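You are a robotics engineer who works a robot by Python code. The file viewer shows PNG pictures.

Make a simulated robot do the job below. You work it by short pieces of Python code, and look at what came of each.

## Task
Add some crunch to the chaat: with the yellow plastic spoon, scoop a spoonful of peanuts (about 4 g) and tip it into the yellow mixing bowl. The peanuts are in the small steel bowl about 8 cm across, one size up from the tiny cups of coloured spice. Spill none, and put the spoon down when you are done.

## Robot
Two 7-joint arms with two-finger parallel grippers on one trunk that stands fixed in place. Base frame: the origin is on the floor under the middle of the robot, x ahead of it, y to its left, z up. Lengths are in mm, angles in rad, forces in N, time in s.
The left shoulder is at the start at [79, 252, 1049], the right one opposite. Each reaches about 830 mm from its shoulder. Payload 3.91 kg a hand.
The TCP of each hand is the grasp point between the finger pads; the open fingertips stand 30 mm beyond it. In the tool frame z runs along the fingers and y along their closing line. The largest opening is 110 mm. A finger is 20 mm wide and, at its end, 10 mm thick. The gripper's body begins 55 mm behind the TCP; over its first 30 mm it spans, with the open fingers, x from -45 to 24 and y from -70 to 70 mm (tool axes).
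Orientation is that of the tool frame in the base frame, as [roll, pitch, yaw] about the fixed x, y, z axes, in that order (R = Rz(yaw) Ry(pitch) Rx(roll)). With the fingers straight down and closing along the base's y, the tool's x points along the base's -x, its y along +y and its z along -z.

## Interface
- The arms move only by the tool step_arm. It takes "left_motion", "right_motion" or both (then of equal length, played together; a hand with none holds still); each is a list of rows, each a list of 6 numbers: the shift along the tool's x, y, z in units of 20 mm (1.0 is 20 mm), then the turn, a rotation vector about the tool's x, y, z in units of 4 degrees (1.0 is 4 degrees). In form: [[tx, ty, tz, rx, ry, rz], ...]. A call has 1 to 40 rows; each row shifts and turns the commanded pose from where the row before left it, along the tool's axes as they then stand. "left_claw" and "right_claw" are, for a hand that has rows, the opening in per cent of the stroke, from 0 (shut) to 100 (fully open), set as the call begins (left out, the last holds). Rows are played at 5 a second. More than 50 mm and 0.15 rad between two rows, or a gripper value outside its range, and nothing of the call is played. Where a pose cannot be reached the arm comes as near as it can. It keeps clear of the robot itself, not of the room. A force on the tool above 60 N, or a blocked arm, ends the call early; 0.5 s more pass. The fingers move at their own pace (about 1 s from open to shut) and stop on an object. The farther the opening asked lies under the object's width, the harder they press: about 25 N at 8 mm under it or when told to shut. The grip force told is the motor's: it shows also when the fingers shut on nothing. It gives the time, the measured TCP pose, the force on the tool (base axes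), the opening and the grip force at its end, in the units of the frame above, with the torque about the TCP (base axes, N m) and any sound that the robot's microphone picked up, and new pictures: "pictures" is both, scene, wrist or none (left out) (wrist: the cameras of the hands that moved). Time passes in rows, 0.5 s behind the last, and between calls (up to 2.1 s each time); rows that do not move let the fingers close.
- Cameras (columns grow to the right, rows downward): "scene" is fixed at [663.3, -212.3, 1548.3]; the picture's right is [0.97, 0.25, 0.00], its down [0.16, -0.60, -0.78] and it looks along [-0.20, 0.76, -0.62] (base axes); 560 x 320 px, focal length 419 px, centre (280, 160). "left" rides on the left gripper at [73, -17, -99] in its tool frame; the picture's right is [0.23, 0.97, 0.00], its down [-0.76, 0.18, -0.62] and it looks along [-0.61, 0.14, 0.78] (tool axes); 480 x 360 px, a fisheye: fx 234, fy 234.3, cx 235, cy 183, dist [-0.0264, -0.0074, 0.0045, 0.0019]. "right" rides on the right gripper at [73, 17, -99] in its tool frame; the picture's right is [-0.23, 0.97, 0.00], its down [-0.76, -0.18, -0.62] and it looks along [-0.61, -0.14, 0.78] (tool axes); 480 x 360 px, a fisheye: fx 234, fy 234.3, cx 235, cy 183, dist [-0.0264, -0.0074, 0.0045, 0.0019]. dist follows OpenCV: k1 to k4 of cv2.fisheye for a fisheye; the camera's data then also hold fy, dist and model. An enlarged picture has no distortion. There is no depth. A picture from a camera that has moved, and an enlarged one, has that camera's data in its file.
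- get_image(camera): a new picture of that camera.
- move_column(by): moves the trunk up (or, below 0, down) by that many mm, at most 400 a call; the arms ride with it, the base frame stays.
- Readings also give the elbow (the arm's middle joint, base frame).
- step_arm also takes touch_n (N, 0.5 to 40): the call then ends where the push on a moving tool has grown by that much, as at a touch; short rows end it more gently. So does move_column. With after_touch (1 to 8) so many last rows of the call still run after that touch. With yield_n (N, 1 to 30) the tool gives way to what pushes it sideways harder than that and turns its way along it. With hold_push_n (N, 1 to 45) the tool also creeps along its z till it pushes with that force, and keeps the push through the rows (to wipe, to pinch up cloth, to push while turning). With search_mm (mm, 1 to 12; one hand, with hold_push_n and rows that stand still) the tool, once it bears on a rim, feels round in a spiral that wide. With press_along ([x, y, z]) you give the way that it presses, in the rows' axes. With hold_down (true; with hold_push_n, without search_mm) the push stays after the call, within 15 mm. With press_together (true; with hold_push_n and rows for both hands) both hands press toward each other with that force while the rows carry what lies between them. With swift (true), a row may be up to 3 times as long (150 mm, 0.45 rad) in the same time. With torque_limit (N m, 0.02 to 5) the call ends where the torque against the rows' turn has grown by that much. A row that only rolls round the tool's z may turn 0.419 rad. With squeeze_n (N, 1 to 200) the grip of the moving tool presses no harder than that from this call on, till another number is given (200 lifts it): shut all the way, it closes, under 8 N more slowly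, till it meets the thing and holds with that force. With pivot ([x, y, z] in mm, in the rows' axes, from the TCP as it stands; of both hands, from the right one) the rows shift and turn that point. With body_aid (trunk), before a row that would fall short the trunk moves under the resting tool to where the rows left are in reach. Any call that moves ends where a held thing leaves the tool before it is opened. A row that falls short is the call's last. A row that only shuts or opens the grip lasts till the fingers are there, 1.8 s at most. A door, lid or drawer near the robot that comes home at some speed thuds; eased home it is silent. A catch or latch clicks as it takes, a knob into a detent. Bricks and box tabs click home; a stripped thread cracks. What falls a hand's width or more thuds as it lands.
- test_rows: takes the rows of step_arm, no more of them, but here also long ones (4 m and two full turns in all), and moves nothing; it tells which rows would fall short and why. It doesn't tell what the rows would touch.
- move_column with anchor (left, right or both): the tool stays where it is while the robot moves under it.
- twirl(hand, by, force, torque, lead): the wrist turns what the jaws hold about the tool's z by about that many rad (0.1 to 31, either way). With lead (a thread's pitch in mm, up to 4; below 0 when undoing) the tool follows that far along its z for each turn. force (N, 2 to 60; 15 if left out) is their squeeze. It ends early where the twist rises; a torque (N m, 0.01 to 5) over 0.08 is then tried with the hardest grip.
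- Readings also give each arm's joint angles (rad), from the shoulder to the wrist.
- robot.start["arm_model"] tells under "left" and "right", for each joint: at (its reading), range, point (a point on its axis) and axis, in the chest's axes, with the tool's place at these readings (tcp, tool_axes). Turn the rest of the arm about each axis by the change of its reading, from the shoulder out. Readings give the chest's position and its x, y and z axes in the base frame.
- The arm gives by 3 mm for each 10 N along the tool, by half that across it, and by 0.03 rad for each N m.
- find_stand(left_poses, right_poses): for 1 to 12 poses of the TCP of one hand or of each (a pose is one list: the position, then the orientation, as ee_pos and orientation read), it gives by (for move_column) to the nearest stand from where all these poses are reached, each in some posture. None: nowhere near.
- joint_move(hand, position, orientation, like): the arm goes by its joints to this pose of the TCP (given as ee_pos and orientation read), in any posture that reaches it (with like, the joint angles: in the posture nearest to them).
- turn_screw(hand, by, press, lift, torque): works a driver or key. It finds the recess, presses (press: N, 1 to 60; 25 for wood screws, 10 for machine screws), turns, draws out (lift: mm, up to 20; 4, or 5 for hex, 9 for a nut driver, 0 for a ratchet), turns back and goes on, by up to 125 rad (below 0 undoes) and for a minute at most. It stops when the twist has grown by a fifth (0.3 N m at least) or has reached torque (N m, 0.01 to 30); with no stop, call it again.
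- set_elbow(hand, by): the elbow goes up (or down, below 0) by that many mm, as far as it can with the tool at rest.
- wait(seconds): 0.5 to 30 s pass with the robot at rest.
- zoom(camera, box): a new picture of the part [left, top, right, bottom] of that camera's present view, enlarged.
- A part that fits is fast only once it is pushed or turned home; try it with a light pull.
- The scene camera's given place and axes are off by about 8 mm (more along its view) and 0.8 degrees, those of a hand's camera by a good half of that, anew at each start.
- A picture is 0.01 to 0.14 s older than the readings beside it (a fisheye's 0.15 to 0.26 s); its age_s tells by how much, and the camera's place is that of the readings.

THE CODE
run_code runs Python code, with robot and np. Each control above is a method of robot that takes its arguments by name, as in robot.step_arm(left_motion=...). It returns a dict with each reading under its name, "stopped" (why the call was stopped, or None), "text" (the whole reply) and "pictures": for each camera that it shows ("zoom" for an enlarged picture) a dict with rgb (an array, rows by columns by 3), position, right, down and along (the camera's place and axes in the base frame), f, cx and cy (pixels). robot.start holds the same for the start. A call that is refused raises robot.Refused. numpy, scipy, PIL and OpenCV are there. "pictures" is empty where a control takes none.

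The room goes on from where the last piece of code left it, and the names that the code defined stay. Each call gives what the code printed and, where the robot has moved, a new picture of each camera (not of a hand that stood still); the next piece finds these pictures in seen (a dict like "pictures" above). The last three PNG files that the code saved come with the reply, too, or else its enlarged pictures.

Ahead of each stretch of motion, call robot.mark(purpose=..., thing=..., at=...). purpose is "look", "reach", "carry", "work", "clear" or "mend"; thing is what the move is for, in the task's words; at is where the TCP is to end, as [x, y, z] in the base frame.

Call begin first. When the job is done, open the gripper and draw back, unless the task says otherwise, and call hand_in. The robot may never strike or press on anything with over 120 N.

Request:
begin()

```text
The code runs in /workdir/runs/start0.
time_s: 0.0
left_ee_pos: [374.2, 491.5, 1125.6]
left_orientation: [-3.141, 0.001, -3.142]
left_ft_force: [-0.5, -0.7, 0.0]
left_moment: [-0.01, -0.02, -0.02]
left_width: 109.6
left_grip_force: 0.0
left_joint angles: [0.703, 2.047, 0.278, 1.721, 2.124, -1.866, 0.272]
left_elbow: [87.4, 544.1, 1209.4]
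right_ee_pos: [425.4, 73.5, 1158.6]
right_orientation: [3.141, 0.003, -3.141]
right_ft_force: [0.1, 0.6, 0.2]
right_moment: [-0.07, -0.02, -0.02]
right_width: 109.8
right_grip_force: 0.1
right_joint angles: [2.62, -0.086, -1.206, 1.204, -1.208, 2.011, -1.681]
right_elbow: [364.7, -197.6, 1209.8]
trunk travel left (down, up): [-311.0, 204.0]
chest position: [62.4, -0.4, 1060.0]
chest axes: [[0.8382, -0.0002, -0.5454], [0.0002, 1.0, 0.0], [0.5454, -0.0001, 0.8382]]
at 0 s; pictures: scene, right, left
```

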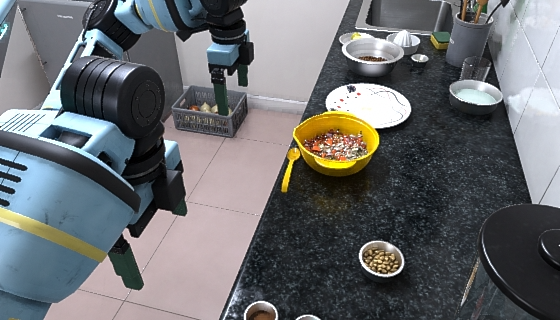

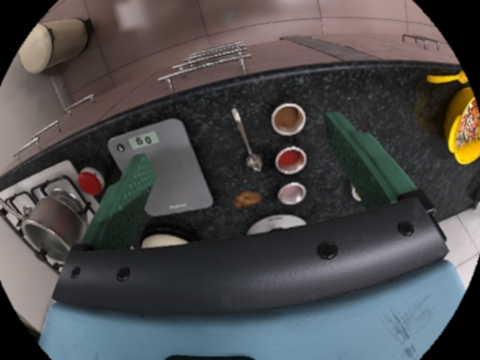

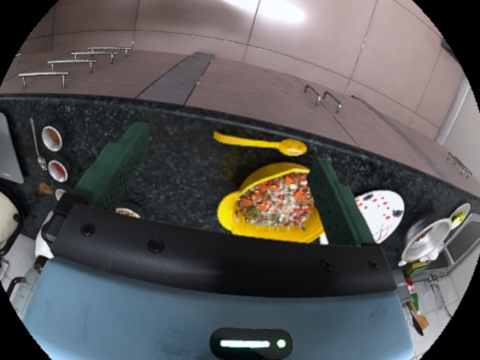

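```python
import json
from PIL import Image
print({k:(v if k not in('pictures','text') else None) for k,v in robot.start.items()})
for k,p in robot.start['pictures'].items():
    print(k,{a:b for a,b in p.items() if a!='rgb'})
z1=robot.zoom(camera='scene',box=[260,100,400,200]); 
z2=robot.zoom(camera='scene',box=[340,225,430,295]); 
z3=robot.zoom(camera='left',box=[200,105,330,205]); 
print(z1['text']);print(z3['text'])
print({a:b for a,b in z3['pictures']['zoom'].items() if a!='rgb'},z3['pictures']['zoom']['rgb'].shape)
```

```text
{'stopped': None, 'text': None, 'time_s': 0.0, 'left_ee_pos': [374.2, 491.5, 1125.6], 'left_orientation': [-3.141, 0.001, -3.142], 'left_ft_force': [-0.5, -0.7, 0.0], 'left_moment': [-0.01, -0.02, -0.02], 'left_width': 109.6, 'left_grip_force': 0.0, 'left_joint angles': [0.703, 2.047, 0.278, 1.721, 2.124, -1.866, 0.272], 'left_elbow': [87.4, 544.1, 1209.4], 'right_ee_pos': [425.4, 73.5, 1158.6], 'right_orientation': [3.141, 0.003, -3.141], 'right_ft_force': [0.1, 0.6, 0.2], 'right_moment': [-0.07, -0.02, -0.02], 'right_width': 109.8, 'right_grip_force': 0.1, 'right_joint angles': [2.62, -0.086, -1.206, 1.204, -1.208, 2.011, -1.681], 'right_elbow': [364.7, -197.6, 1209.8], 'trunk travel left (down, up)': [-311.0, 204.0], 'chest position': [62.4, -0.4, 1060.0], 'chest axes': [[0.8382, -0.0002, -0.5454], [0.0002, 1.0, 0.0], [0.5454, -0.0001, 0.8382]], 'pictures': None, 'arm_model': {'left': {'at': [0.70302, 2.04675, 0.27733, 1.72037, 2.12459, -1.86523, 0.27227], 'range': [[-1.15192, 2.96706], [-0.40143, 2.56563], [-2.56563, 2.56563], [0.03491, 2.51327], [-2.86234, 2.86234], [-2.00713, 2.00713], [-3.00197, 3.00197]], 'point': [[20.0, 182.0, 0.0], [20.0, 252.0, 0.0], [-9.6, 340.7, 34.9], [-61.3, 544.0, 140.6], [-7.2, 544.6, 227.9], [121.1, 491.1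, 383.8], [151.2, 491.1, 337.8]], 'axis': [[0.0, -1.0, 0.0], [0.7629, 0.0, 0.6465], [0.2963, -0.8888, -0.3496], [0.7616, 0.4407, -0.4752], [-0.6141, 0.2564, -0.7464], [-0.2244, -0.9634, -0.1464], [-0.5459, -0.0001, 0.8379]], 'slides': [False, False, False, False, False, False, False], 'tcp': [224.9, 491.1, 224.6], 'tool_axes': [[-0.8379, -0.0011, -0.5459], [-0.001, 1.0, -0.0005], [0.5459, 0.0001, -0.8379]]}, 'right': {'at': [2.61974, -0.08587, -1.20532, 1.20463, -1.20812, 2.00992, -1.6811], 'range': [[-1.15192, 2.96706], [-0.40143, 2.56563], [-2.56563, 2.56563], [0.03491, 2.51327], [-2.86234, 2.86234], [-2.00713, 2.00713], [-3.00197, 3.00197]], 'point': [[20.0, -182.0, 0.0], [20.0, -252.0, 0.0], [69.6, -243.4, 86.2], [174.8, -195.5, 290.7], [177.8, -114.7, 354.1], [146.7, 73.2, 439.9], [176.8, 73.2, 393.8]], 'axis': [[0.0, -1.0, 0.0], [0.8669, 0.0, -0.4984], [0.4966, 0.0858, 0.8637], [-0.7944, -0.356, 0.4921], [-0.1488, 0.8996, 0.4106], [-0.8324, 0.1102, -0.5431], [0.5464, 0.0, -0.8375]], 'slides': [False, False, False, False, False, False, False], 'tcp': [250.6, 73.2, 280.7], 'tool_axes': [[-0.8375, 0.0002, -0.5464], [0.0002, 1.0, 0.0001], [0.5464, 0.0, -0.8375]]}}}
scene {'position': array([ 663.3, -212.3, 1548.3]), 'right': array([0.9672, 0.254 , 0.    ]), 'down': array([ 0.1583, -0.6028, -0.7821]), 'along': array([-0.1986,  0.7564, -0.6232]), 'f': 419.4, 'cx': 280.0, 'cy': 160.0, 'age_s': 0.12}
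right {'position': array([ 351.9,   91.3, 1256.8]), 'right': array([2.254e-01, 9.743e-01, 1.000e-04]), 'down': array([ 0.7619, -0.1763,  0.6233]), 'along': array([ 0.6073, -0.1404, -0.782 ]), 'f': 234.0, 'cx': 235.0, 'cy': 183.0, 'fy': 234.3, 'dist': array([-0.0264, -0.0074,  0.0045,  0.0019]), 'model': 'fisheye', 'age_s': 0.221}
left {'position': array([ 301.7,  472.6, 1223.3]), 'right': array([-0.2275,  0.9737, -0.001 ]), 'down': array([0.7611, 0.1785, 0.6237]), 'along': array([ 0.6076,  0.1411, -0.7817]), 'f': 234.0, 'cx': 235.0, 'cy': 183.0, 'fy': 234.3, 'dist': array([-0.0264, -0.0074,  0.0045,  0.0019]), 'model': 'fisheye', 'age_s': 0.207}
3.20 times; it has an f, cx and cy of its own
3.36 times; it has an f, cx and cy of its own
{'position': array([ 301.7,  472.6, 1223.3]), 'right': array([-0.2275,  0.9737, -0.001 ]), 'down': array([0.7611, 0.1785, 0.6237]), 'along': array([ 0.6076,  0.1411, -0.7817]), 'f': 787.3, 'cx': 123.8, 'cy': 346.2, 'age_s': 0.207} (480, 480, 3)
at 0 s; pictures: 002_zoom.png, 003_zoom.png, 004_zoom.png
```

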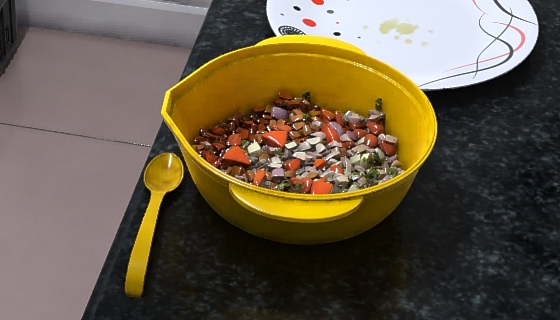

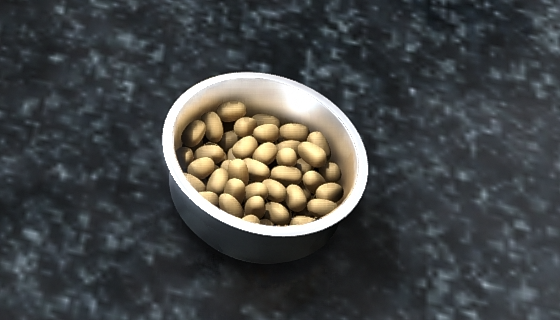

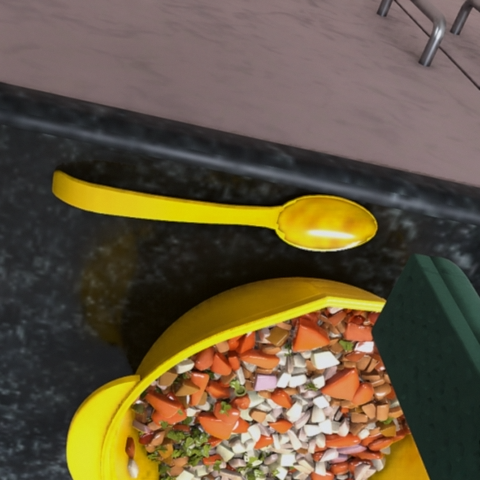

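```python
import cv2
from scipy.spatial.transform import Rotation as Rot
np.set_printoptions(precision=3,suppress=True)
def ray(p,u,v):
    if p.get('model')=='fisheye':
        K=np.array([[p['f'],0,p['cx']],[0,p['fy'],p['cy']],[0,0,1.]])
        x,y=cv2.fisheye.undistortPoints(np.array([[[u,v]]],float),K,np.array(p['dist'],float))[0,0]
    else:
        x=(u-p['cx'])/p['f'];y=(v-p['cy'])/p['f']
    d=x*np.array(p['right'])+y*np.array(p['down'])+np.array(p['along'])
    return np.array(p['position'],float),d/np.linalg.norm(d)
def onz(p,u,v,z):
    o,d=ray(p,u,v);return o+d*(z-o[2])/d[2]
def tri(*obs):
    A=np.zeros((3,3));b=np.zeros(3);rs=[ray(*o) for o in obs]
    for o,d in rs:
        M=np.eye(3)-np.outer(d,d);A+=M;b+=M@o
    X=np.linalg.solve(A,b)
    return X,[round(float(np.linalg.norm(np.cross(X-o,d))),2) for o,d in rs]
def proj(p,X):
    X=np.atleast_2d(np.array(X,float))-np.array(p['position'])
    c=np.stack([X@np.array(p['right']),X@np.array(p['down']),X@np.array(p['along'])],1)
    if p.get('model')=='fisheye':
        r=np.hypot(c[:,0],c[:,1]);th=np.arctan2(r,c[:,2]);k=p['dist']
        td=th*(1+k[0]*th**2+k[1]*th**4+k[2]*th**6+k[3]*th**8)
        return np.stack([p['cx']+p['f']*td*c[:,0]/r,p['cy']+p['fy']*td*c[:,1]/r],1)
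    return np.stack([p['cx']+p['f']*c[:,0]/c[:,2],p['cy']+p['f']*c[:,1]/c[:,2]],1)
def zm(cam,box): return robot.zoom(camera=cam,box=[int(b) for b in box])['pictures']['zoom']
S=robot.start['pictures']
Z1=z1['pictures']['zoom'];Z2=z2['pictures']['zoom'];Z3=z3['pictures']['zoom']
def save(p,name,scale=2,pts=None):
    im=p['rgb'] if isinstance(p,dict) else p
    im=cv2.resize(np.ascontiguousarray(im),None,fx=scale,fy=scale,interpolation=cv2.INTER_CUBIC)
    if pts is not None:
        for u,v in pts:
            cv2.circle(im,(int(round(u*scale)),int(round(v*scale))),2,(255,0,0),-1)
    Image.fromarray(im).save(name)
Zs=zm('scene',[245,142,340,196]);Zl=zm('left',[205,110,315,180]);Zr=zm('right',[415,50,480,110])
save(Zs,'a.png');save(Zl,'b.png');save(Zr,'c.png')
print(Zs['rgb'].shape,Zl['rgb'].shape,Zr['rgb'].shape)
```

```text
(320, 560, 3) (480, 480, 3) (480, 480, 3)
at 0 s; pictures: a.png, b.png, c.png
```

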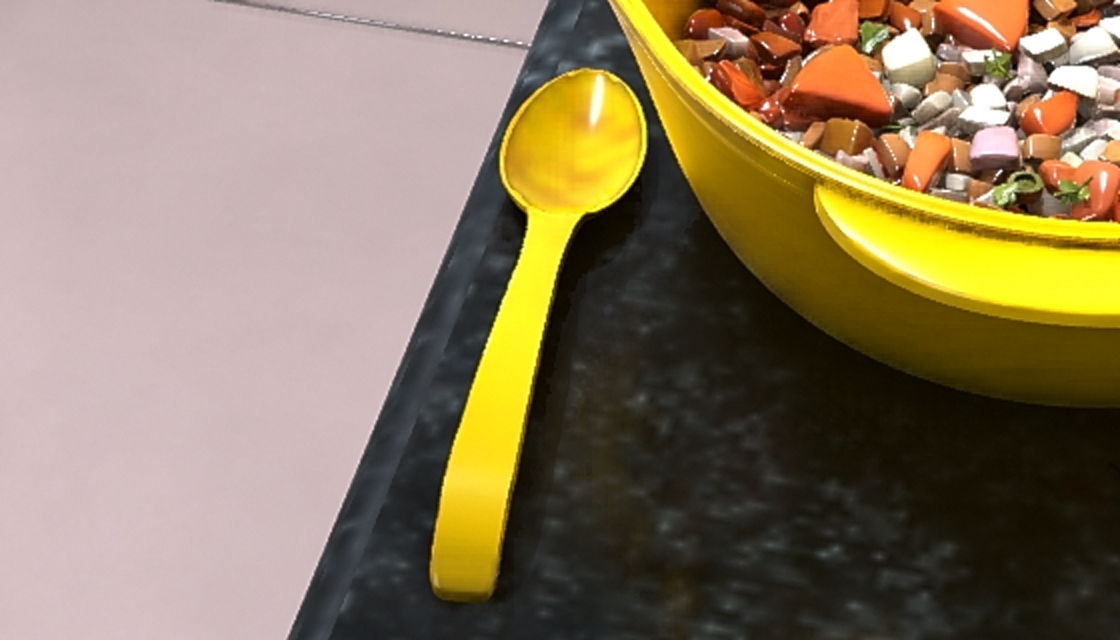

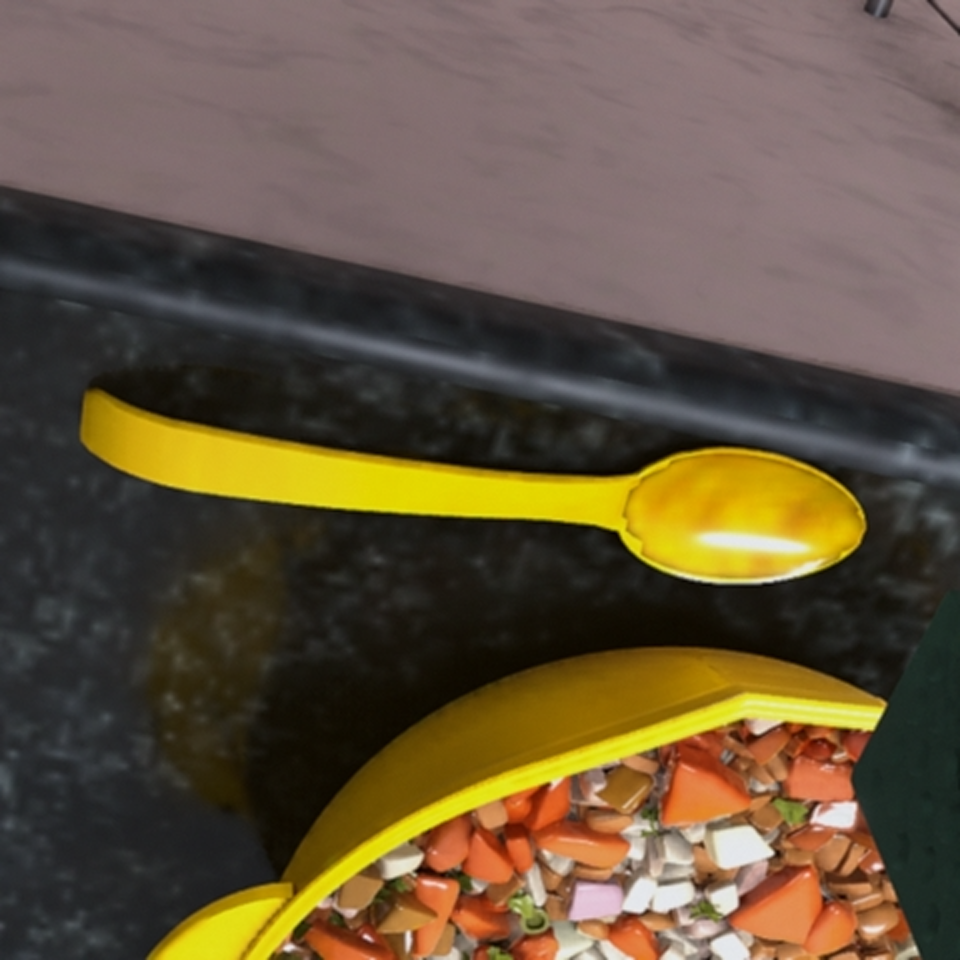

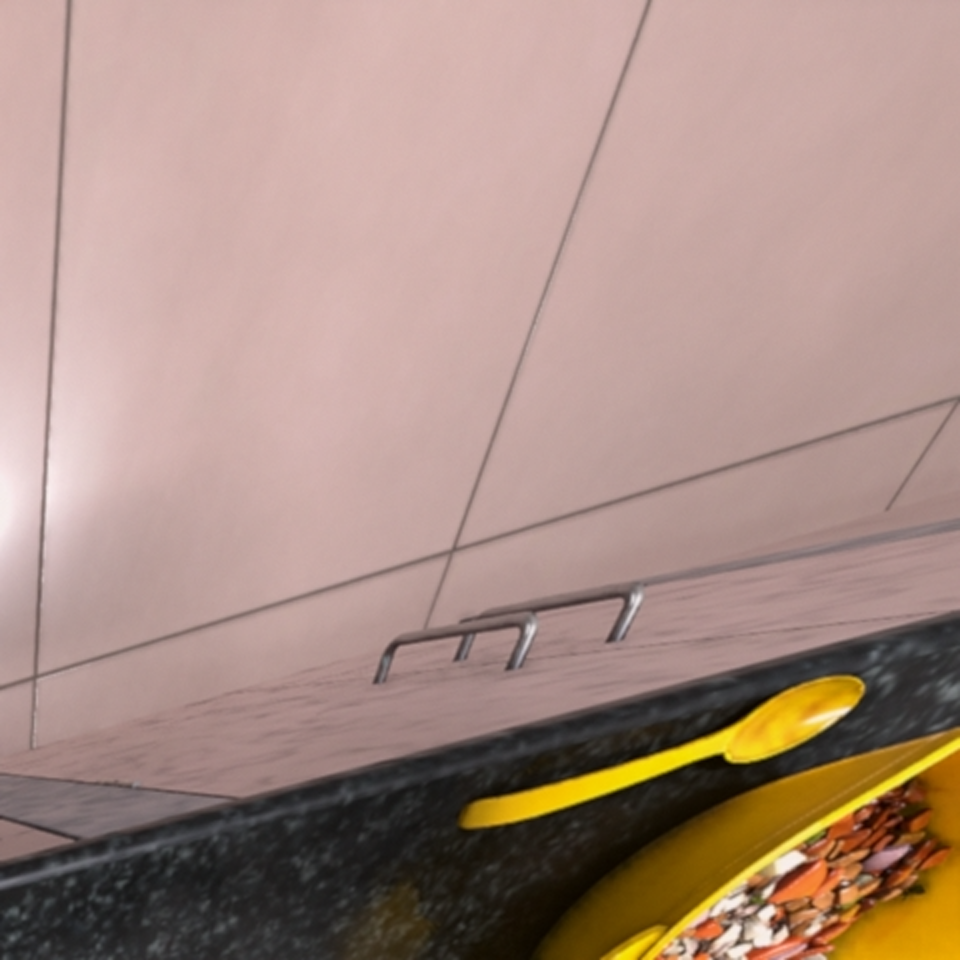

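```python
def h(p,u,v,s=2): return (p,u/s,v/s)
print('tip',tri(h(Zs,596,69),h(Zl,865,524),h(Zr,862,682)))
print('neck',tri(h(Zs,553,213),h(Zl,625,503),h(Zr,725,742)))
print('end',tri(h(Zs,461,599),h(Zl,83,417),h(Zr,461,818)))
print('pink',tri(h(Zs,994,140),h(Zl,595,900)))
print('white',tri(h(Zs,908,52),h(Zl,737,845),h(Zr,790,862)))
print('spout',tri((Z1,165,92),h(Zl,745,695)))
for nm,a,b,c in [('tip',(596,69),(865,524),(862,682)),('neck',(553,213),(625,503),(725,742)),('end',(461,599),(83,417),(461,818))]:
    print(nm,tri(h(Zs,*a),h(Zl,*b)),tri(h(Zl,*b),h(Zr,*c)))
Zp=zm('scene',[335,232,429,286]);Zpl=zm('left',[95,185,165,235]);Zpr=zm('right',[260,90,380,215])
save(Zp,'a.png');save(Zpl,'b.png');save(Zpr,'c.png')
```

```text
tip (array([466.25 , 650.412, 873.289]), [15.75, 7.53, 15.55])
neck (array([472.915, 596.184, 876.845]), [12.03, 5.05, 10.57])
end (array([481.691, 482.817, 870.317]), [10.5, 4.07, 10.33])
pink (array([567.46 , 618.148, 900.846]), [8.22, 8.22])
white (array([539.702, 645.593, 897.162]), [12.51, 6.85, 10.68])
spout (array([473.678, 605.144, 963.86 ]), [14.35, 14.35])
tip (array([473.097, 646.971, 880.848]), [9.15, 9.15]) (array([456.072, 635.439, 881.648]), [7.98, 7.98])
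neck (array([476.981, 594.175, 883.316]), [7.21, 7.21]) (array([466.913, 588.477, 879.132]), [5.15, 5.15])
end (array([485.876, 482.135, 875.736]), [5.69, 5.69]) (array([476.532, 477.945, 871.664]), [5.54, 5.54])
at 0 s; pictures: a.png, b.png, c.png
```

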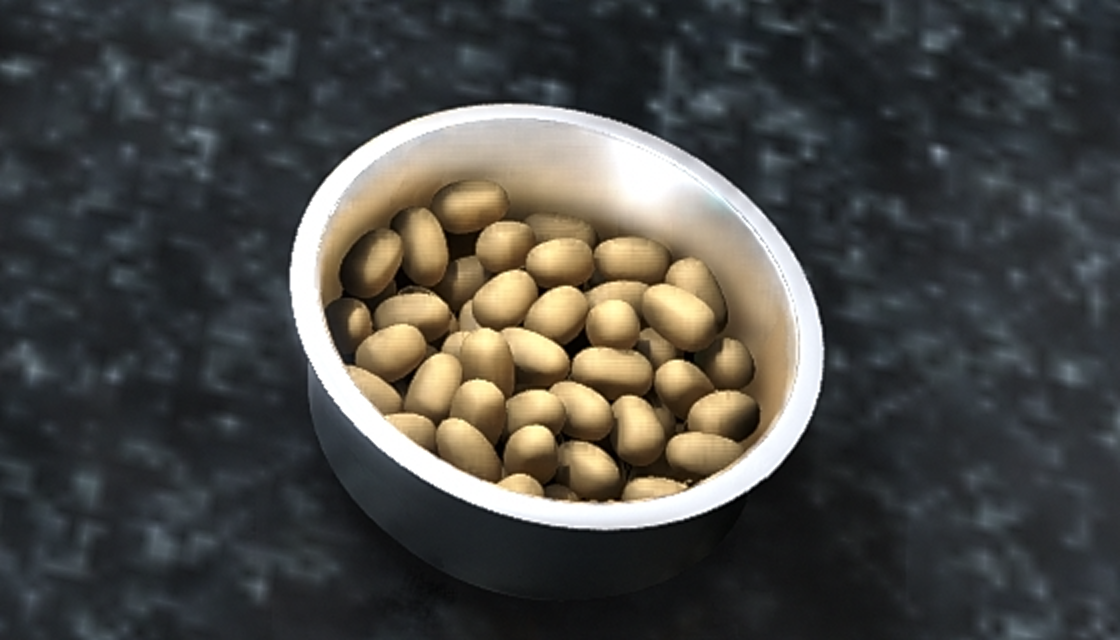

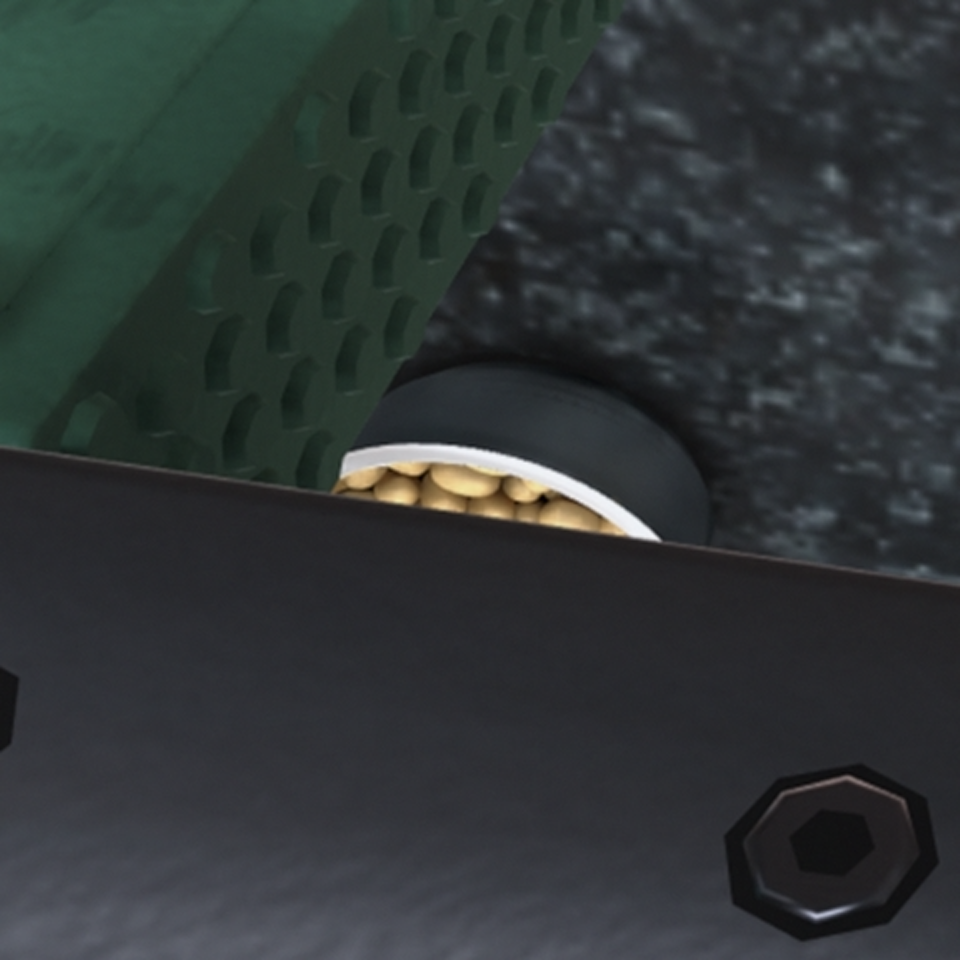

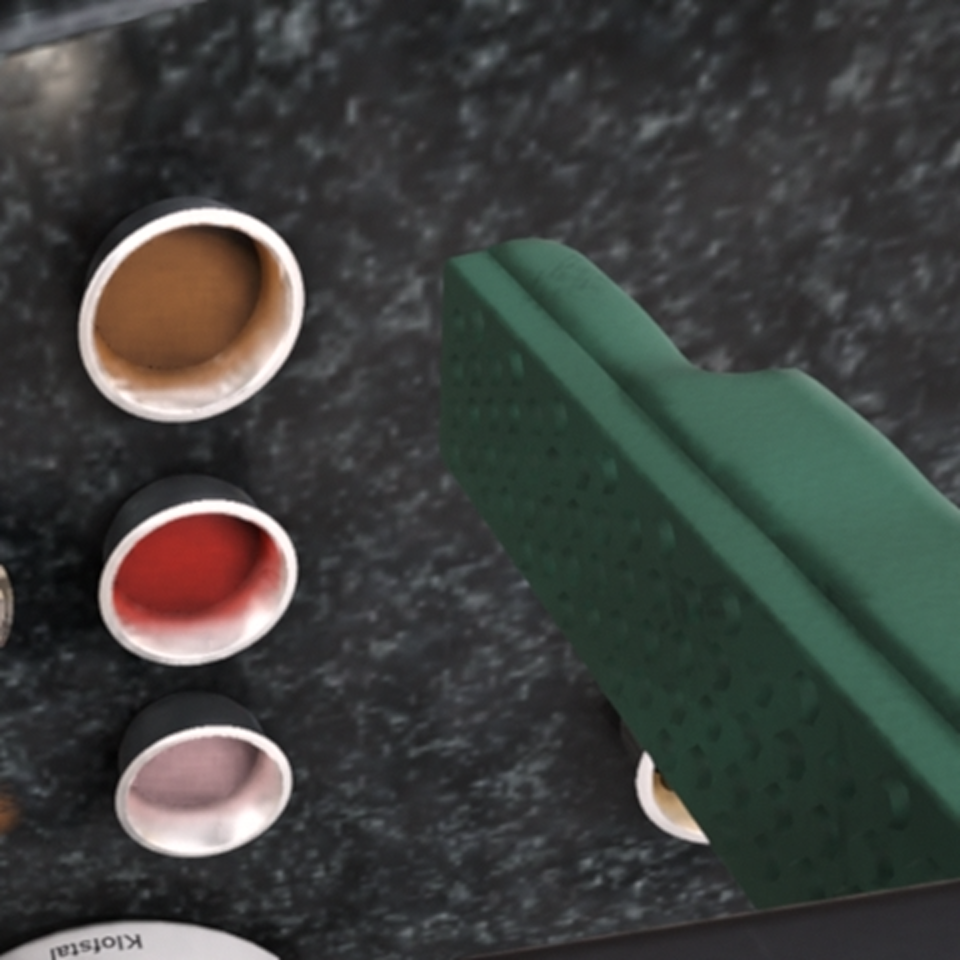

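```python
import time,os
print(os.cpu_count())
def ortho(p,x0,x1,y0,y1,z,res=1.0):
    # picture: columns = -y ... rows = -x (seen from robot, from above)
    ys=np.arange(y1,y0,-res);xs=np.arange(x1,x0,-res)
    Y,X=np.meshgrid(ys,xs)
    P=np.stack([X.ravel(),Y.ravel(),np.full(X.size,z)],1)
    uv=proj(p,P).reshape(X.shape+(2,)).astype(np.float32)
    return cv2.remap(np.ascontiguousarray(p['rgb']),uv[...,0]-0.5,uv[...,1]-0.5,cv2.INTER_LINEAR)
Ws=zm('scene',[220,160,460,320]);Wl=zm('left',[90,80,260,230]);Wr=zm('right',[340,50,470,200])
o=[ortho(p,420,760,150,600,868) for p in (Ws,Wl,Wr)]
g=np.concatenate(o,1).astype(float);g=(255*(g/255)**0.6).astype(np.uint8)
save(g,'a.png',1)
save(zm('scene',[380,170,560,320]),'b.png',2)
save(zm('scene',[0,0,280,160]),'c.png',2)
```

```text
2
at 0 s; pictures: a.png, b.png, c.png
```

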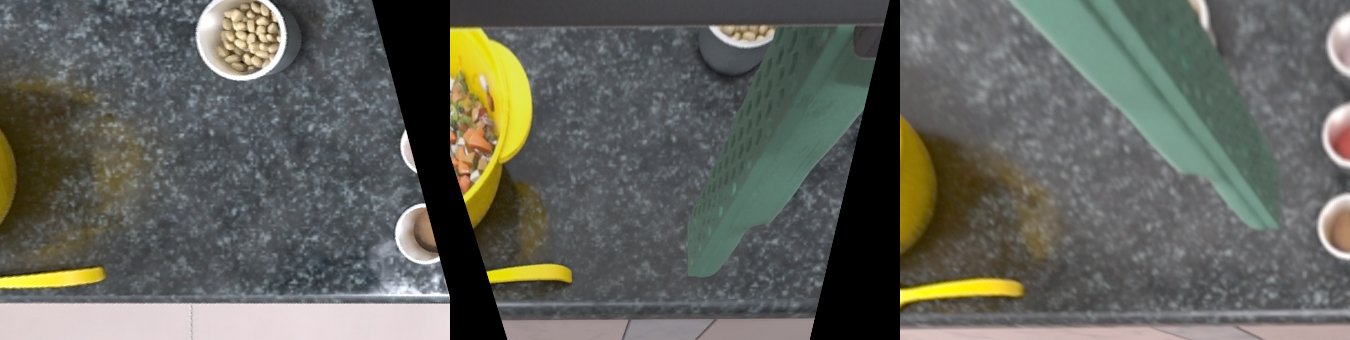

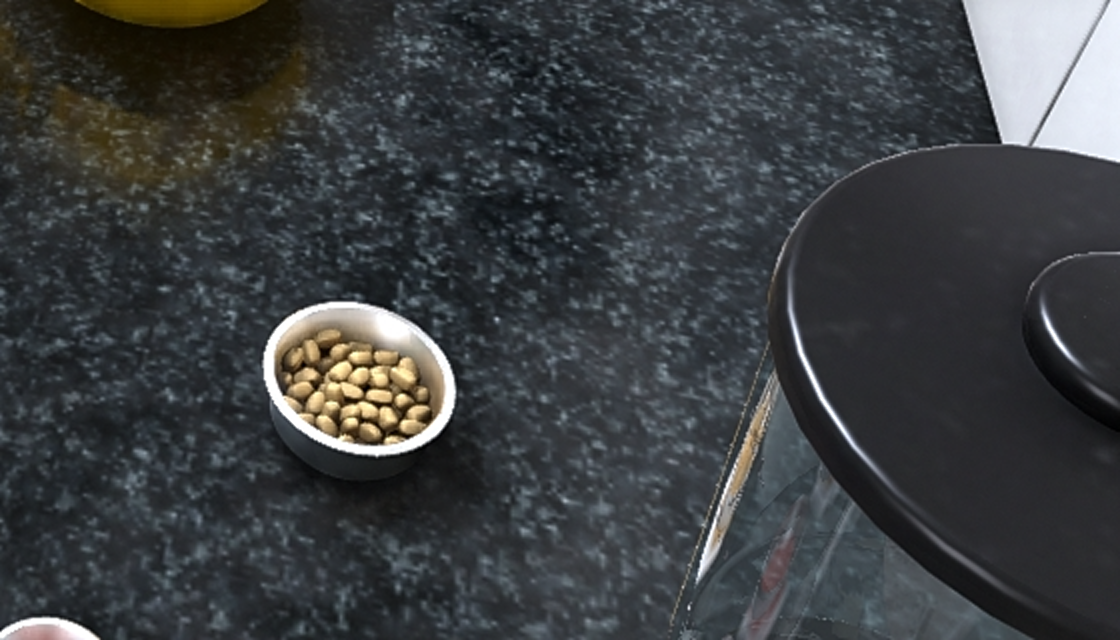

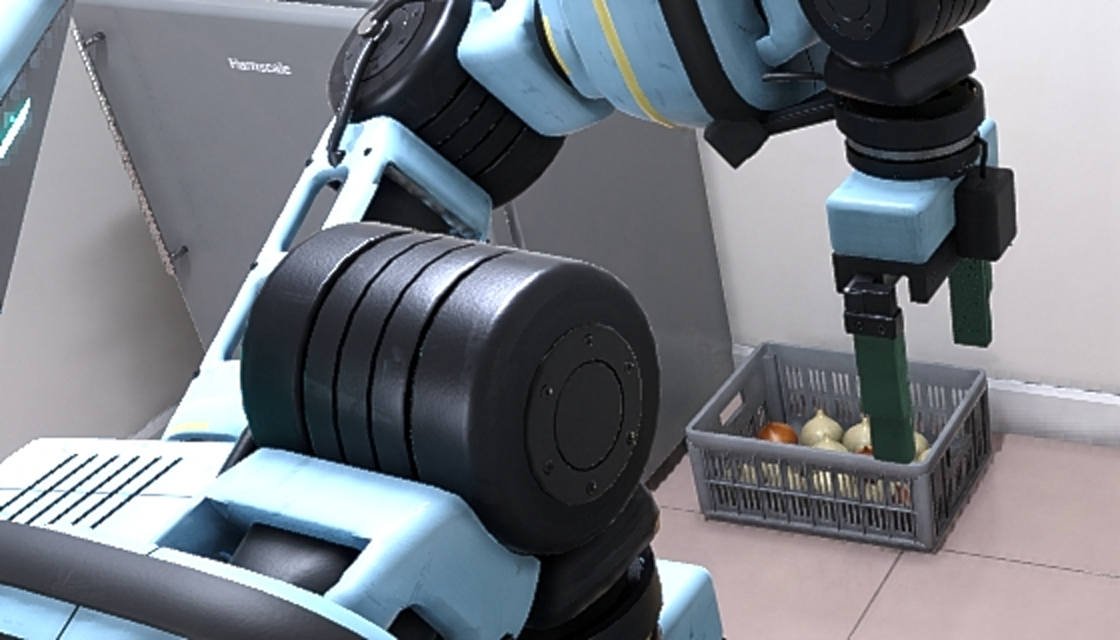

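```python
def pose(r,hand='left'):
    return np.array(r[hand+'_ee_pos'],float),Rot.from_euler('xyz',r[hand+'_orientation']).as_matrix()
PL0,RL0=pose(robot.start);PR0,RR0=pose(robot.start,'right')
def fpts(P,R,w): return np.array([P+R@np.array([sx*10,sy*w/2,30]) for sy in(-1,1) for sx in(-1,1)])
F1=zm('left',[110,110,170,170]);F2=zm('left',[290,145,350,205])
F3=zm('scene',[180,68,274,122]);F4=zm('scene',[90,246,184,300]);F5=zm('scene',[130,180,224,234])
F6=zm('right',[115,140,175,200]);F7=zm('right',[305,100,365,160])
def ann(p,pts,s=1):
    im=cv2.resize(np.ascontiguousarray(p['rgb']),None,fx=s,fy=s,interpolation=cv2.INTER_CUBIC)
    im=(255*(im/255.)**0.7).astype(np.uint8)
    if pts is not None:
      for u,v in proj(p,pts):
        if abs(u)<5000 and abs(v)<5000: cv2.circle(im,(int(round(u*s)),int(round(v*s))),2,(255,0,0),-1)
    return im
save(np.concatenate([ann(F1,fpts(PL0,RL0,109.8)),ann(F2,fpts(PL0,RL0,109.8))],1),'a.png',1.5)
save(np.concatenate([ann(F6,fpts(PR0,RR0,109.8)),ann(F7,fpts(PR0,RR0,109.8))],1),'b.png',1.5)
save(np.concatenate([ann(F3,fpts(PL0,RL0,109.8)),ann(F4,fpts(PR0,RR0,109.8)),ann(F5,fpts(PR0,RR0,109.8))],0),'c.png',1.25)
print(proj(F1,fpts(PL0,RL0,109.8)),proj(F2,fpts(PL0,RL0,109.8)))
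```

```text
[[ 359.472  310.882]
 [ 360.087  126.515]
 [1359.736  507.005]
 [1442.151  358.05 ]] [[-961.326   47.845]
 [-960.647 -155.826]
 [ 143.671  264.502]
 [ 234.715   99.951]]
at 0 s; pictures: a.png, b.png, c.png
```

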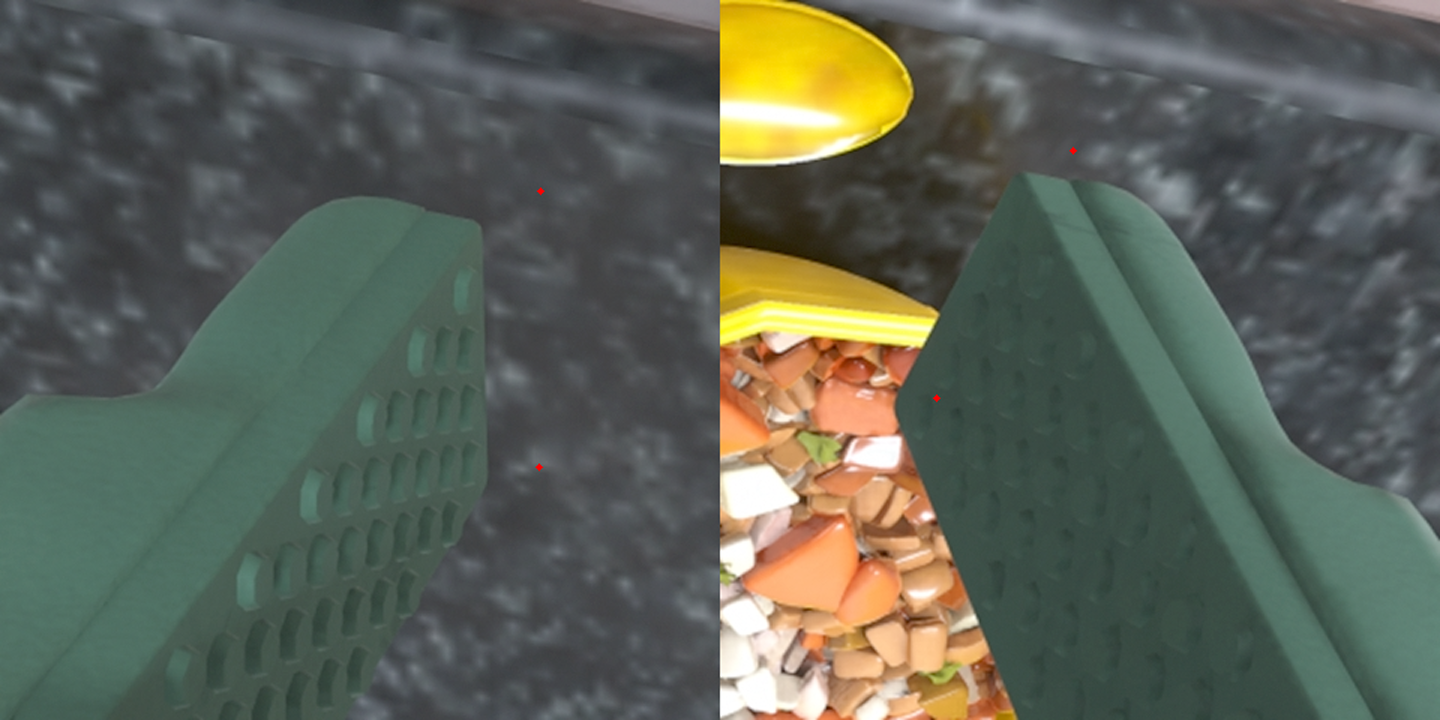

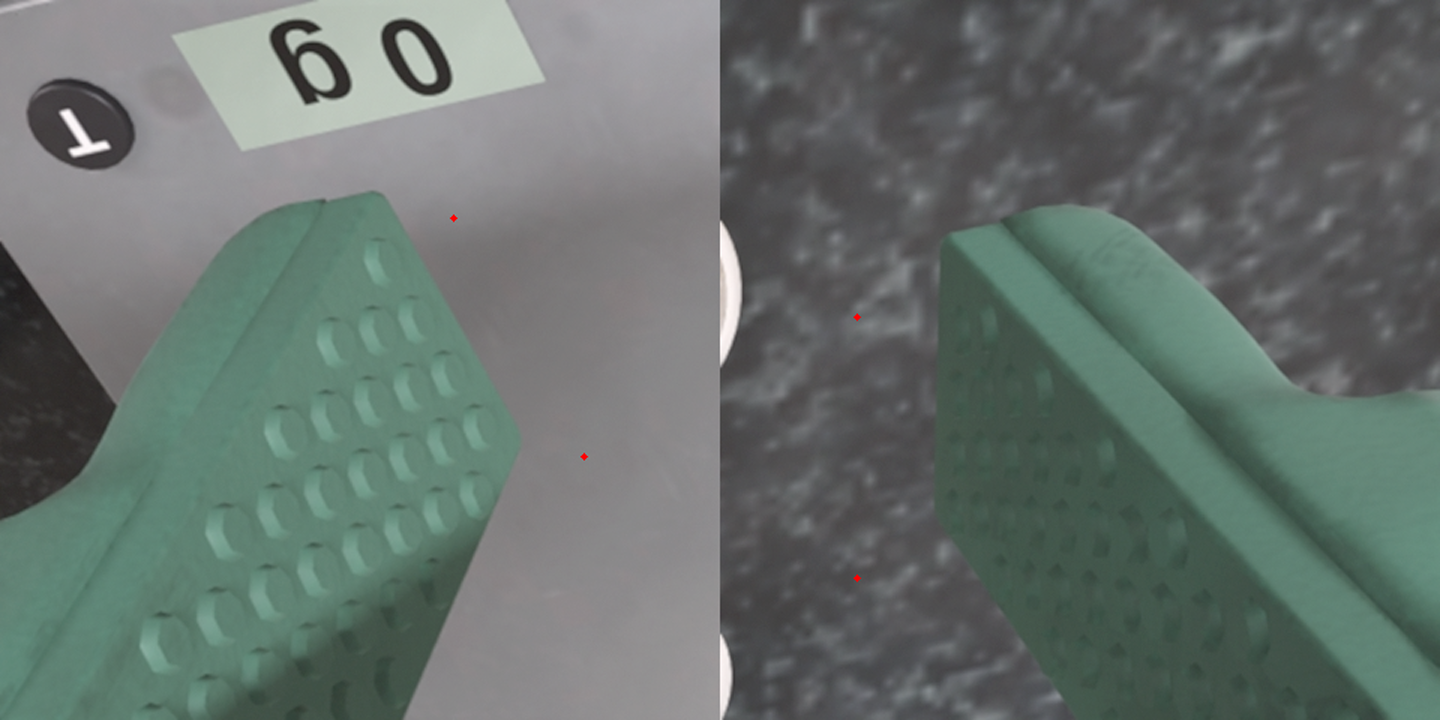

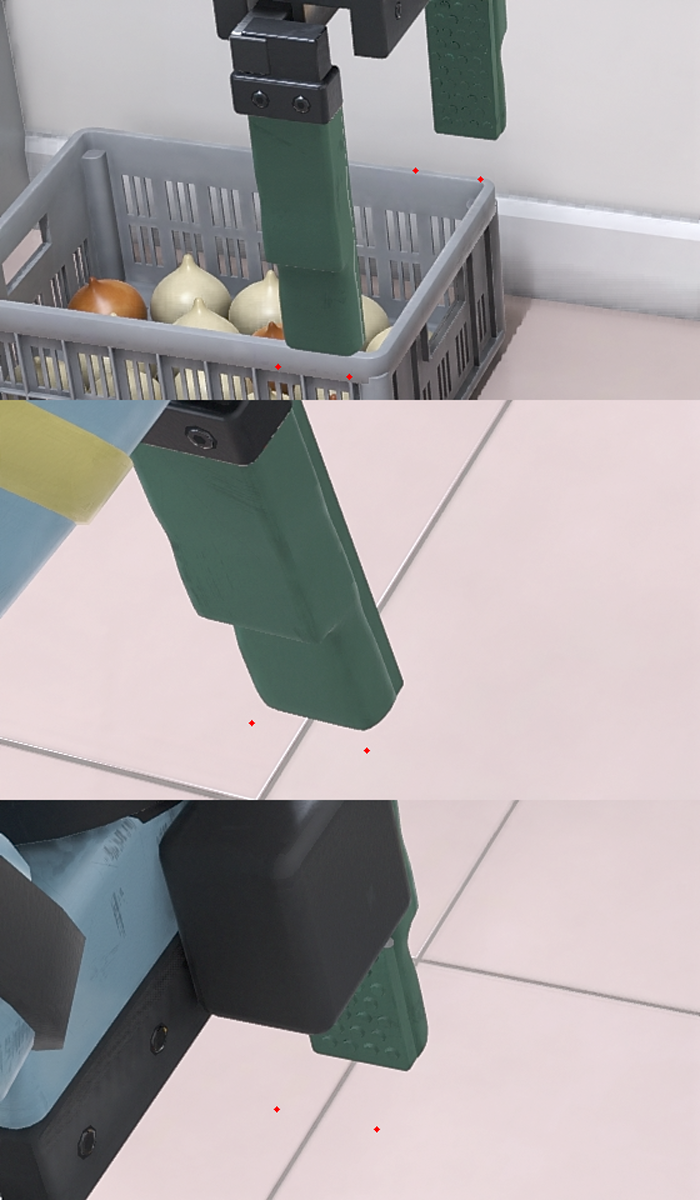

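```python
from scipy.optimize import least_squares
CAL={'scene':np.zeros(6),'left':np.zeros(6),'right':np.zeros(6)}
def cor(p,cam,d=None):
    d=CAL[cam] if d is None else d
    A=np.stack([p['right'],p['down'],p['along']],1)
    U,_,Vt=np.linalg.svd(A);A=U@Vt
    q=dict(p);q['position']=np.array(p['position'])+A@d[:3]
    B=A@Rot.from_rotvec(d[3:]).as_matrix()
    q['right'],q['down'],q['along']=B[:,0],B[:,1],B[:,2]
    return q
def rays(p,uv):
    uv=np.asarray(uv,float)
    if p.get('model')=='fisheye':
        K=np.array([[p['f'],0,p['cx']],[0,p['fy'],p['cy']],[0,0,1.]])
        xy=cv2.fisheye.undistortPoints(uv[None],K,np.array(p['dist'],float))[0]
    else: xy=(uv-[p['cx'],p['cy']])/p['f']
    d=xy[:,:1]*p['right']+xy[:,1:]*p['down']+p['along']
    return d/np.linalg.norm(d,axis=1,keepdims=True)
def onzs(p,uv,z):
    d=rays(p,uv);return p['position']+d*((z-p['position'][2])/d[:,2:])
def hp(im,s=6):
    g=np.log(im.astype(np.float32).mean(2)+12)
    return cv2.GaussianBlur(g,(0,0),1.0)-cv2.GaussianBlur(g,(0,0),s)
def gmask(im):
    f=im.astype(int);m=(f.sum(2)>6)&(cv2.blur(im,(7,7)).max(2)<120)&((cv2.blur(im,(5,5)).max(2).astype(int)-cv2.blur(im,(5,5)).min(2))<20)
    return m
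def match(pa,ca,pb,cb,box,z,res=1.0,w=20,sr=35,step=25,thr=0.55):
    x0,x1,y0,y1=box
    A=cor(pa,ca);B=cor(pb,cb)
    oa=ortho(A,*box,z,res);ob=ortho(B,*box,z,res);ga=hp(oa);gb=hp(ob);ma=gmask(oa);mb=gmask(ob)
    out=[]
    for r in range(w,ga.shape[0]-w,step):
        for c in range(w,ga.shape[1]-w,step):
            if ma[r-w:r+w+1,c-w:c+w+1].mean()<0.98: continue
            r0=max(0,r-w-sr);c0=max(0,c-w-sr)
            m=cv2.matchTemplate(gb[r0:r+w+sr+1,c0:c+w+sr+1],ga[r-w:r+w+1,c-w:c+w+1],cv2.TM_CCOEFF_NORMED)
            _,mx,_,(j,i)=cv2.minMaxLoc(m)
            if mx<thr or i in(0,m.shape[0]-1) or j in (0,m.shape[1]-1): continue
            if mb[r0+i:r0+i+2*w+1,c0+j:c0+j+2*w+1].mean()<0.98: continue
            di=0.5*(m[i-1,j]-m[i+1,j])/(m[i-1,j]-2*mx+m[i+1,j]);dj=0.5*(m[i,j-1]-m[i,j+1])/(m[i,j-1]-2*mx+m[i,j+1])
            Xa=[x1-r*res,y1-c*res,z];Xb=[x1-(r0+i+w+di)*res,y1-(c0+j+w+dj)*res,z]
            out.append((*proj(A,Xa)[0],*proj(B,Xb)[0],Xb[0]-Xa[0],Xb[1]-Xa[1],mx))
    out=np.array(out)
    print(ca,cb,len(out),np.median(out[:,4:],0) if len(out) else '',out[:,4:6].std(0) if len(out) else '')
    return (pa,ca,pb,cb,out)
Wr2=zm('right',[300,60,440,200]);Wl2=zm('left',[20,85,150,215]);Wr3=zm('right',[200,60,360,220])
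M=[match(Ws,'scene',Wl,'left',(460,760,150,600),868),match(Ws,'scene',Wr,'right',(460,760,150,600),868),match(Wl,'left',Wr,'right',(460,760,150,600),868),match(Ws,'scene',Wr2,'right',(460,760,100,600),868),match(Wl2,'left',Wr3,'right',(460,760,0,400),868)]
fl=fpts(PL0,RL0,109.8);fr=fpts(PR0,RR0,109.8)
KP=[(F1,'left',fl[1],np.array([482,222])/1.5),(F1,'left',fl[0],np.array([487,490])/1.5),(F2,'left',fl[3],np.array([298,171])/1.5),(F2,'left',fl[2],np.array([173,407])/1.5),
(F6,'right',fr[1],np.array([381,189])/1.5),(F6,'right',fr[0],np.array([523,439])/1.5),(F7,'right',fr[3],np.array([221,236])/1.5),(F7,'right',fr[2],np.array([215,517])/1.5),
(F3,'scene',fl[3],np.array([435,132])/1.25),(F3,'scene',fl[2],np.array([498,141])/1.25),(F3,'scene',fl[0],np.array([366,347])/1.25),(F4,'scene',fr[0],np.array([404,285])/1.25),(F5,'scene',fr[3],np.array([314,252])/1.25),(F5,'scene',fr[2],np.array([412,272])/1.25)]
ZC=868.
def ba(zprior=None):
    global ZC
    names=['scene','left','right']
    def res(x,split=False):
        d={n:np.r_[x[6*i:6*i+3],x[6*i+3:6*i+6]*0.01] for i,n in enumerate(names)};z=x[18]
        r1=[];r2=[];r3=[]
        for pa,ca,pb,cb,o in M:
            if len(o)==0: continue
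            e=(onzs(cor(pa,ca,d[ca]),o[:,:2],z)-onzs(cor(pb,cb,d[cb]),o[:,2:4],z))[:,:2].ravel()
            r1.append(e if split else e/0.6*min(1,np.sqrt(12/len(o))))
        for p,c,X,uv in KP:
            q=cor(p,c,d[c]);r2.append((proj(q,X)[0]-uv)/p['f']*np.linalg.norm(X-q['position'])/0.6)
        for n in names:
            s=(8,0.014) if n=='scene' else (4,0.007)
            r3.append(np.r_[d[n][:3]/s[0],d[n][3:]/s[1]])
        if zprior: r3.append([(z-zprior[0])/zprior[1]])
        if split: return r1,r2,d
        return np.concatenate(r1+r2+r3)
    x0=np.r_[np.concatenate([np.r_[CAL[n][:3],CAL[n][3:]*100] for n in names]),ZC]
    s=least_squares(res,x0,loss='soft_l1')
    r1,r2,d=res(s.x,True);CAL.update(d);ZC=s.x[18]
    print('match rms',[round(float(np.sqrt(np.median(r**2))),2) for r in r1]);print('kp',np.round(np.linalg.norm(r2,axis=1)*0.6,2))
    print(CAL,'ZC',ZC,'sd',np.sqrt(np.diag(np.linalg.inv(s.jac.T@s.jac))))
ba()
```

```text
scene left 46 [ -5.853 -13.218   0.958] [1.925 1.654]
scene right 52 [-16.239 -15.612   0.918] [2.256 2.371]
left right 31 [-10.802  -2.773   0.942] [0.39 0.29]
scene right 55 [-16.387 -15.333   0.955] [2.212 2.326]
left right 15 [-10.006  -6.94    0.927] [1.215 1.612]
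match rms [0.1, 0.11, 0.04, 0.08, 0.1]
kp [0.64 0.77 0.57 0.72 0.24 0.65 0.63 0.59 0.39 0.33 3.09 1.1  1.14 0.92]
{'scene': array([ 0.622,  3.771, -7.358, -0.01 , -0.007,  0.004]), 'left': array([ 3.819, -1.235, -1.234, -0.   , -0.004,  0.007]), 'right': array([-1.219,  0.772, 12.011, -0.002,  0.005,  0.013])} ZC 859.8124000713627 sd [1.819 2.049 2.121 0.242 0.196 0.179 0.542 0.444 0.725 0.146 0.192 0.126
 0.41  0.508 0.698 0.245 0.151 0.115 0.873]
at 0 s; pictures: 023_zoom.png, 024_zoom.png, 025_zoom.png
```

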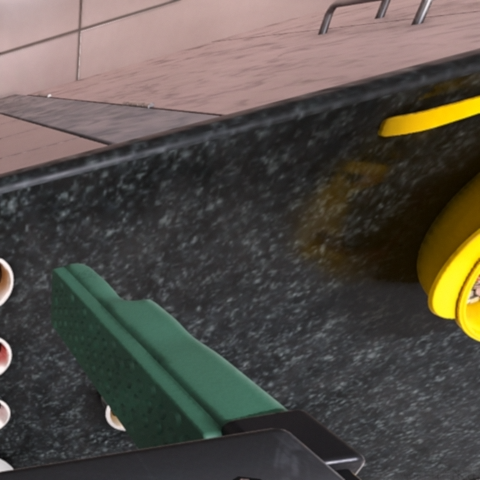

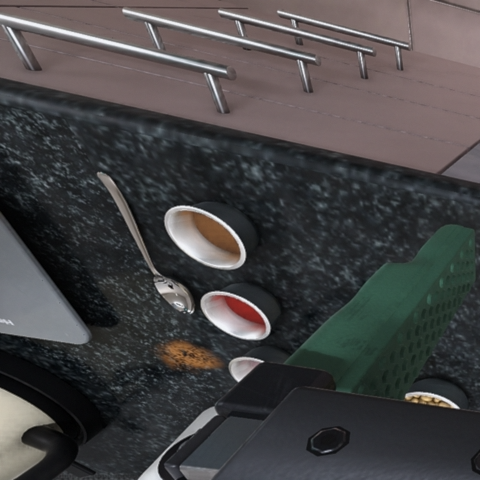

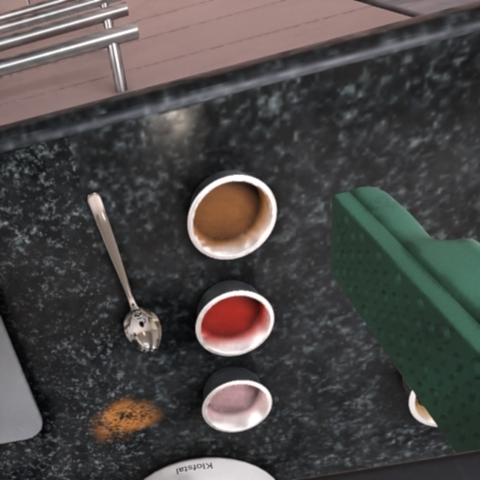

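```python
KP.pop(10);ba()
cs,cl,cr=cor(Zs,'scene'),cor(Zl,'left'),cor(Zr,'right')
print('tip',tri(h(cs,596,69),h(cl,865,524),h(cr,862,682)))
print('neck',tri(h(cs,553,213),h(cl,625,503),h(cr,725,742)))
print('end',tri(h(cs,461,599),h(cl,83,417),h(cr,461,818)))
print('pink',tri(h(cs,994,140),h(cl,595,900)))
print('spout',tri((cor(Z1,'scene'),165,92),h(cl,745,695)))
# spoon silhouettes
def ymask(p,seed):
    im=p['rgb'].astype(int);m=((im[...,0]+im[...,1])/2-im[...,2]>70).astype(np.uint8)
    m=cv2.morphologyEx(m,cv2.MORPH_OPEN,np.ones((2,2),np.uint8),anchor=(0,0)) if False else m
    n,l=cv2.connectedComponents(m,connectivity=4);m=(l==l[seed[1],seed[0]]).astype(np.uint8)
    c,_=cv2.findContours(m,cv2.RETR_EXTERNAL,cv2.CHAIN_APPROX_NONE);mm=np.zeros_like(m);cv2.drawContours(mm,c,-1,1,-1)
    return mm,c[0][:,0]+0.5
ms,ks=ymask(cs,(250,200));ml,kl=ymask(cl,(150,238));mr,kr=ymask(cr,(270,400))
print(ms.sum(),ml.sum(),mr.sum())
# peanut bowl rim
cp=cor(Zp,'scene');cpl=cor(Zpl,'left');cpr=cor(Zpr,'right')
def fitc(P):
    A=np.c_[2*P[:,:2],np.ones(len(P))];s=np.linalg.lstsq(A,(P[:,:2]**2).sum(1),rcond=None)[0];r=np.sqrt(s[2]+s[0]**2+s[1]**2)
    return s[:2],r,np.std(np.linalg.norm(P[:,:2]-s[:2],axis=1))
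rim=np.array([(290,280),(320,195),(400,126),(510,103),(620,121),(730,180),(800,265),(824,350),(800,440),(720,506),(600,530),(480,507),(380,445),(315,362)])/2
rin=np.array([(318,265),(350,190),(420,135),(510,119),(620,138),(720,195),(780,270),(798,345),(775,425),(700,480),(600,502),(490,480),(390,420),(335,340)])/2
rl=np.array([(345,453),(420,443),(500,451),(580,483),(660,540)])/2;rr=np.array([(643,755),(636,785),(655,822),(705,843)])/2
for z in (885,890,895,900,905):
    c,r,e=fitc(onzs(cp,rim,z));ci,ri,_=fitc(onzs(cp,rin,z))
    print(z,c,round(r,1),round(e,2),ci,round(ri,1),np.linalg.norm(onzs(cpl,rl,z)[:,:2]-c,axis=1),np.linalg.norm(onzs(cpr,rr,z)[:,:2]-c,axis=1))
Zy=zm('scene',[280,105,400,180]);save(Zy,'a.png',2)
Zyl=zm('left',[210,150,325,250]);save(Zyl,'b.png',2)
```

```text
match rms [0.09, 0.11, 0.05, 0.08, 0.08]
kp [0.69 0.82 0.54 0.69 0.22 0.66 0.6  0.57 0.33 0.55 1.16 0.98 0.73]
{'scene': array([ 0.017,  4.268, -6.547, -0.009, -0.006,  0.004]), 'left': array([ 3.789, -1.175, -1.232,  0.   , -0.004,  0.007]), 'right': array([-1.257,  0.826, 12.089, -0.002,  0.005,  0.013])} ZC 859.9155662614619 sd [1.802 1.982 2.12  0.237 0.194 0.178 0.55  0.445 0.733 0.146 0.19  0.125
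 0.4   0.508 0.692 0.244 0.149 0.114 0.874]
tip (array([469.778, 650.861, 865.194]), [2.86, 2.0, 4.05])
neck (array([476.378, 596.037, 868.5  ]), [0.83, 0.46, 1.14])
end (array([484.97 , 481.227, 861.33 ]), [0.62, 0.43, 0.26])
pink (array([567.223, 618.418, 889.38 ]), [0.52, 0.52])
spout (array([472.49 , 607.22 , 951.945]), [7.06, 7.06])
10106 14487 3396
885 [720.476 325.721] 42.9 0.25 [720.428 326.741] 38.6 [44.881 38.16  32.566 26.684 25.202] [44.976 48.1   50.844 52.862]
890 [720.061 321.614] 42.6 0.25 [720.013 322.625] 38.3 [42.864 39.39  37.024 33.908 33.209] [43.654 45.447 46.538 47.591]
895 [719.645 317.506] 42.3 0.25 [719.598 318.51 ] 38.0 [42.597 42.347 42.672 41.517 41.302] [42.832 43.206 42.435 42.339]
900 [719.23  313.398] 41.9 0.24 [719.183 314.394] 37.8 [44.11  46.701 49.102 49.335 49.44 ] [42.538 41.446 38.6   37.115]
905 [718.814 309.29 ] 41.6 0.24 [718.768 310.279] 37.5 [47.234 52.106 56.044 57.274 57.603] [42.783 40.228 35.12  31.934]
at 0 s; pictures: a.png, b.png
```

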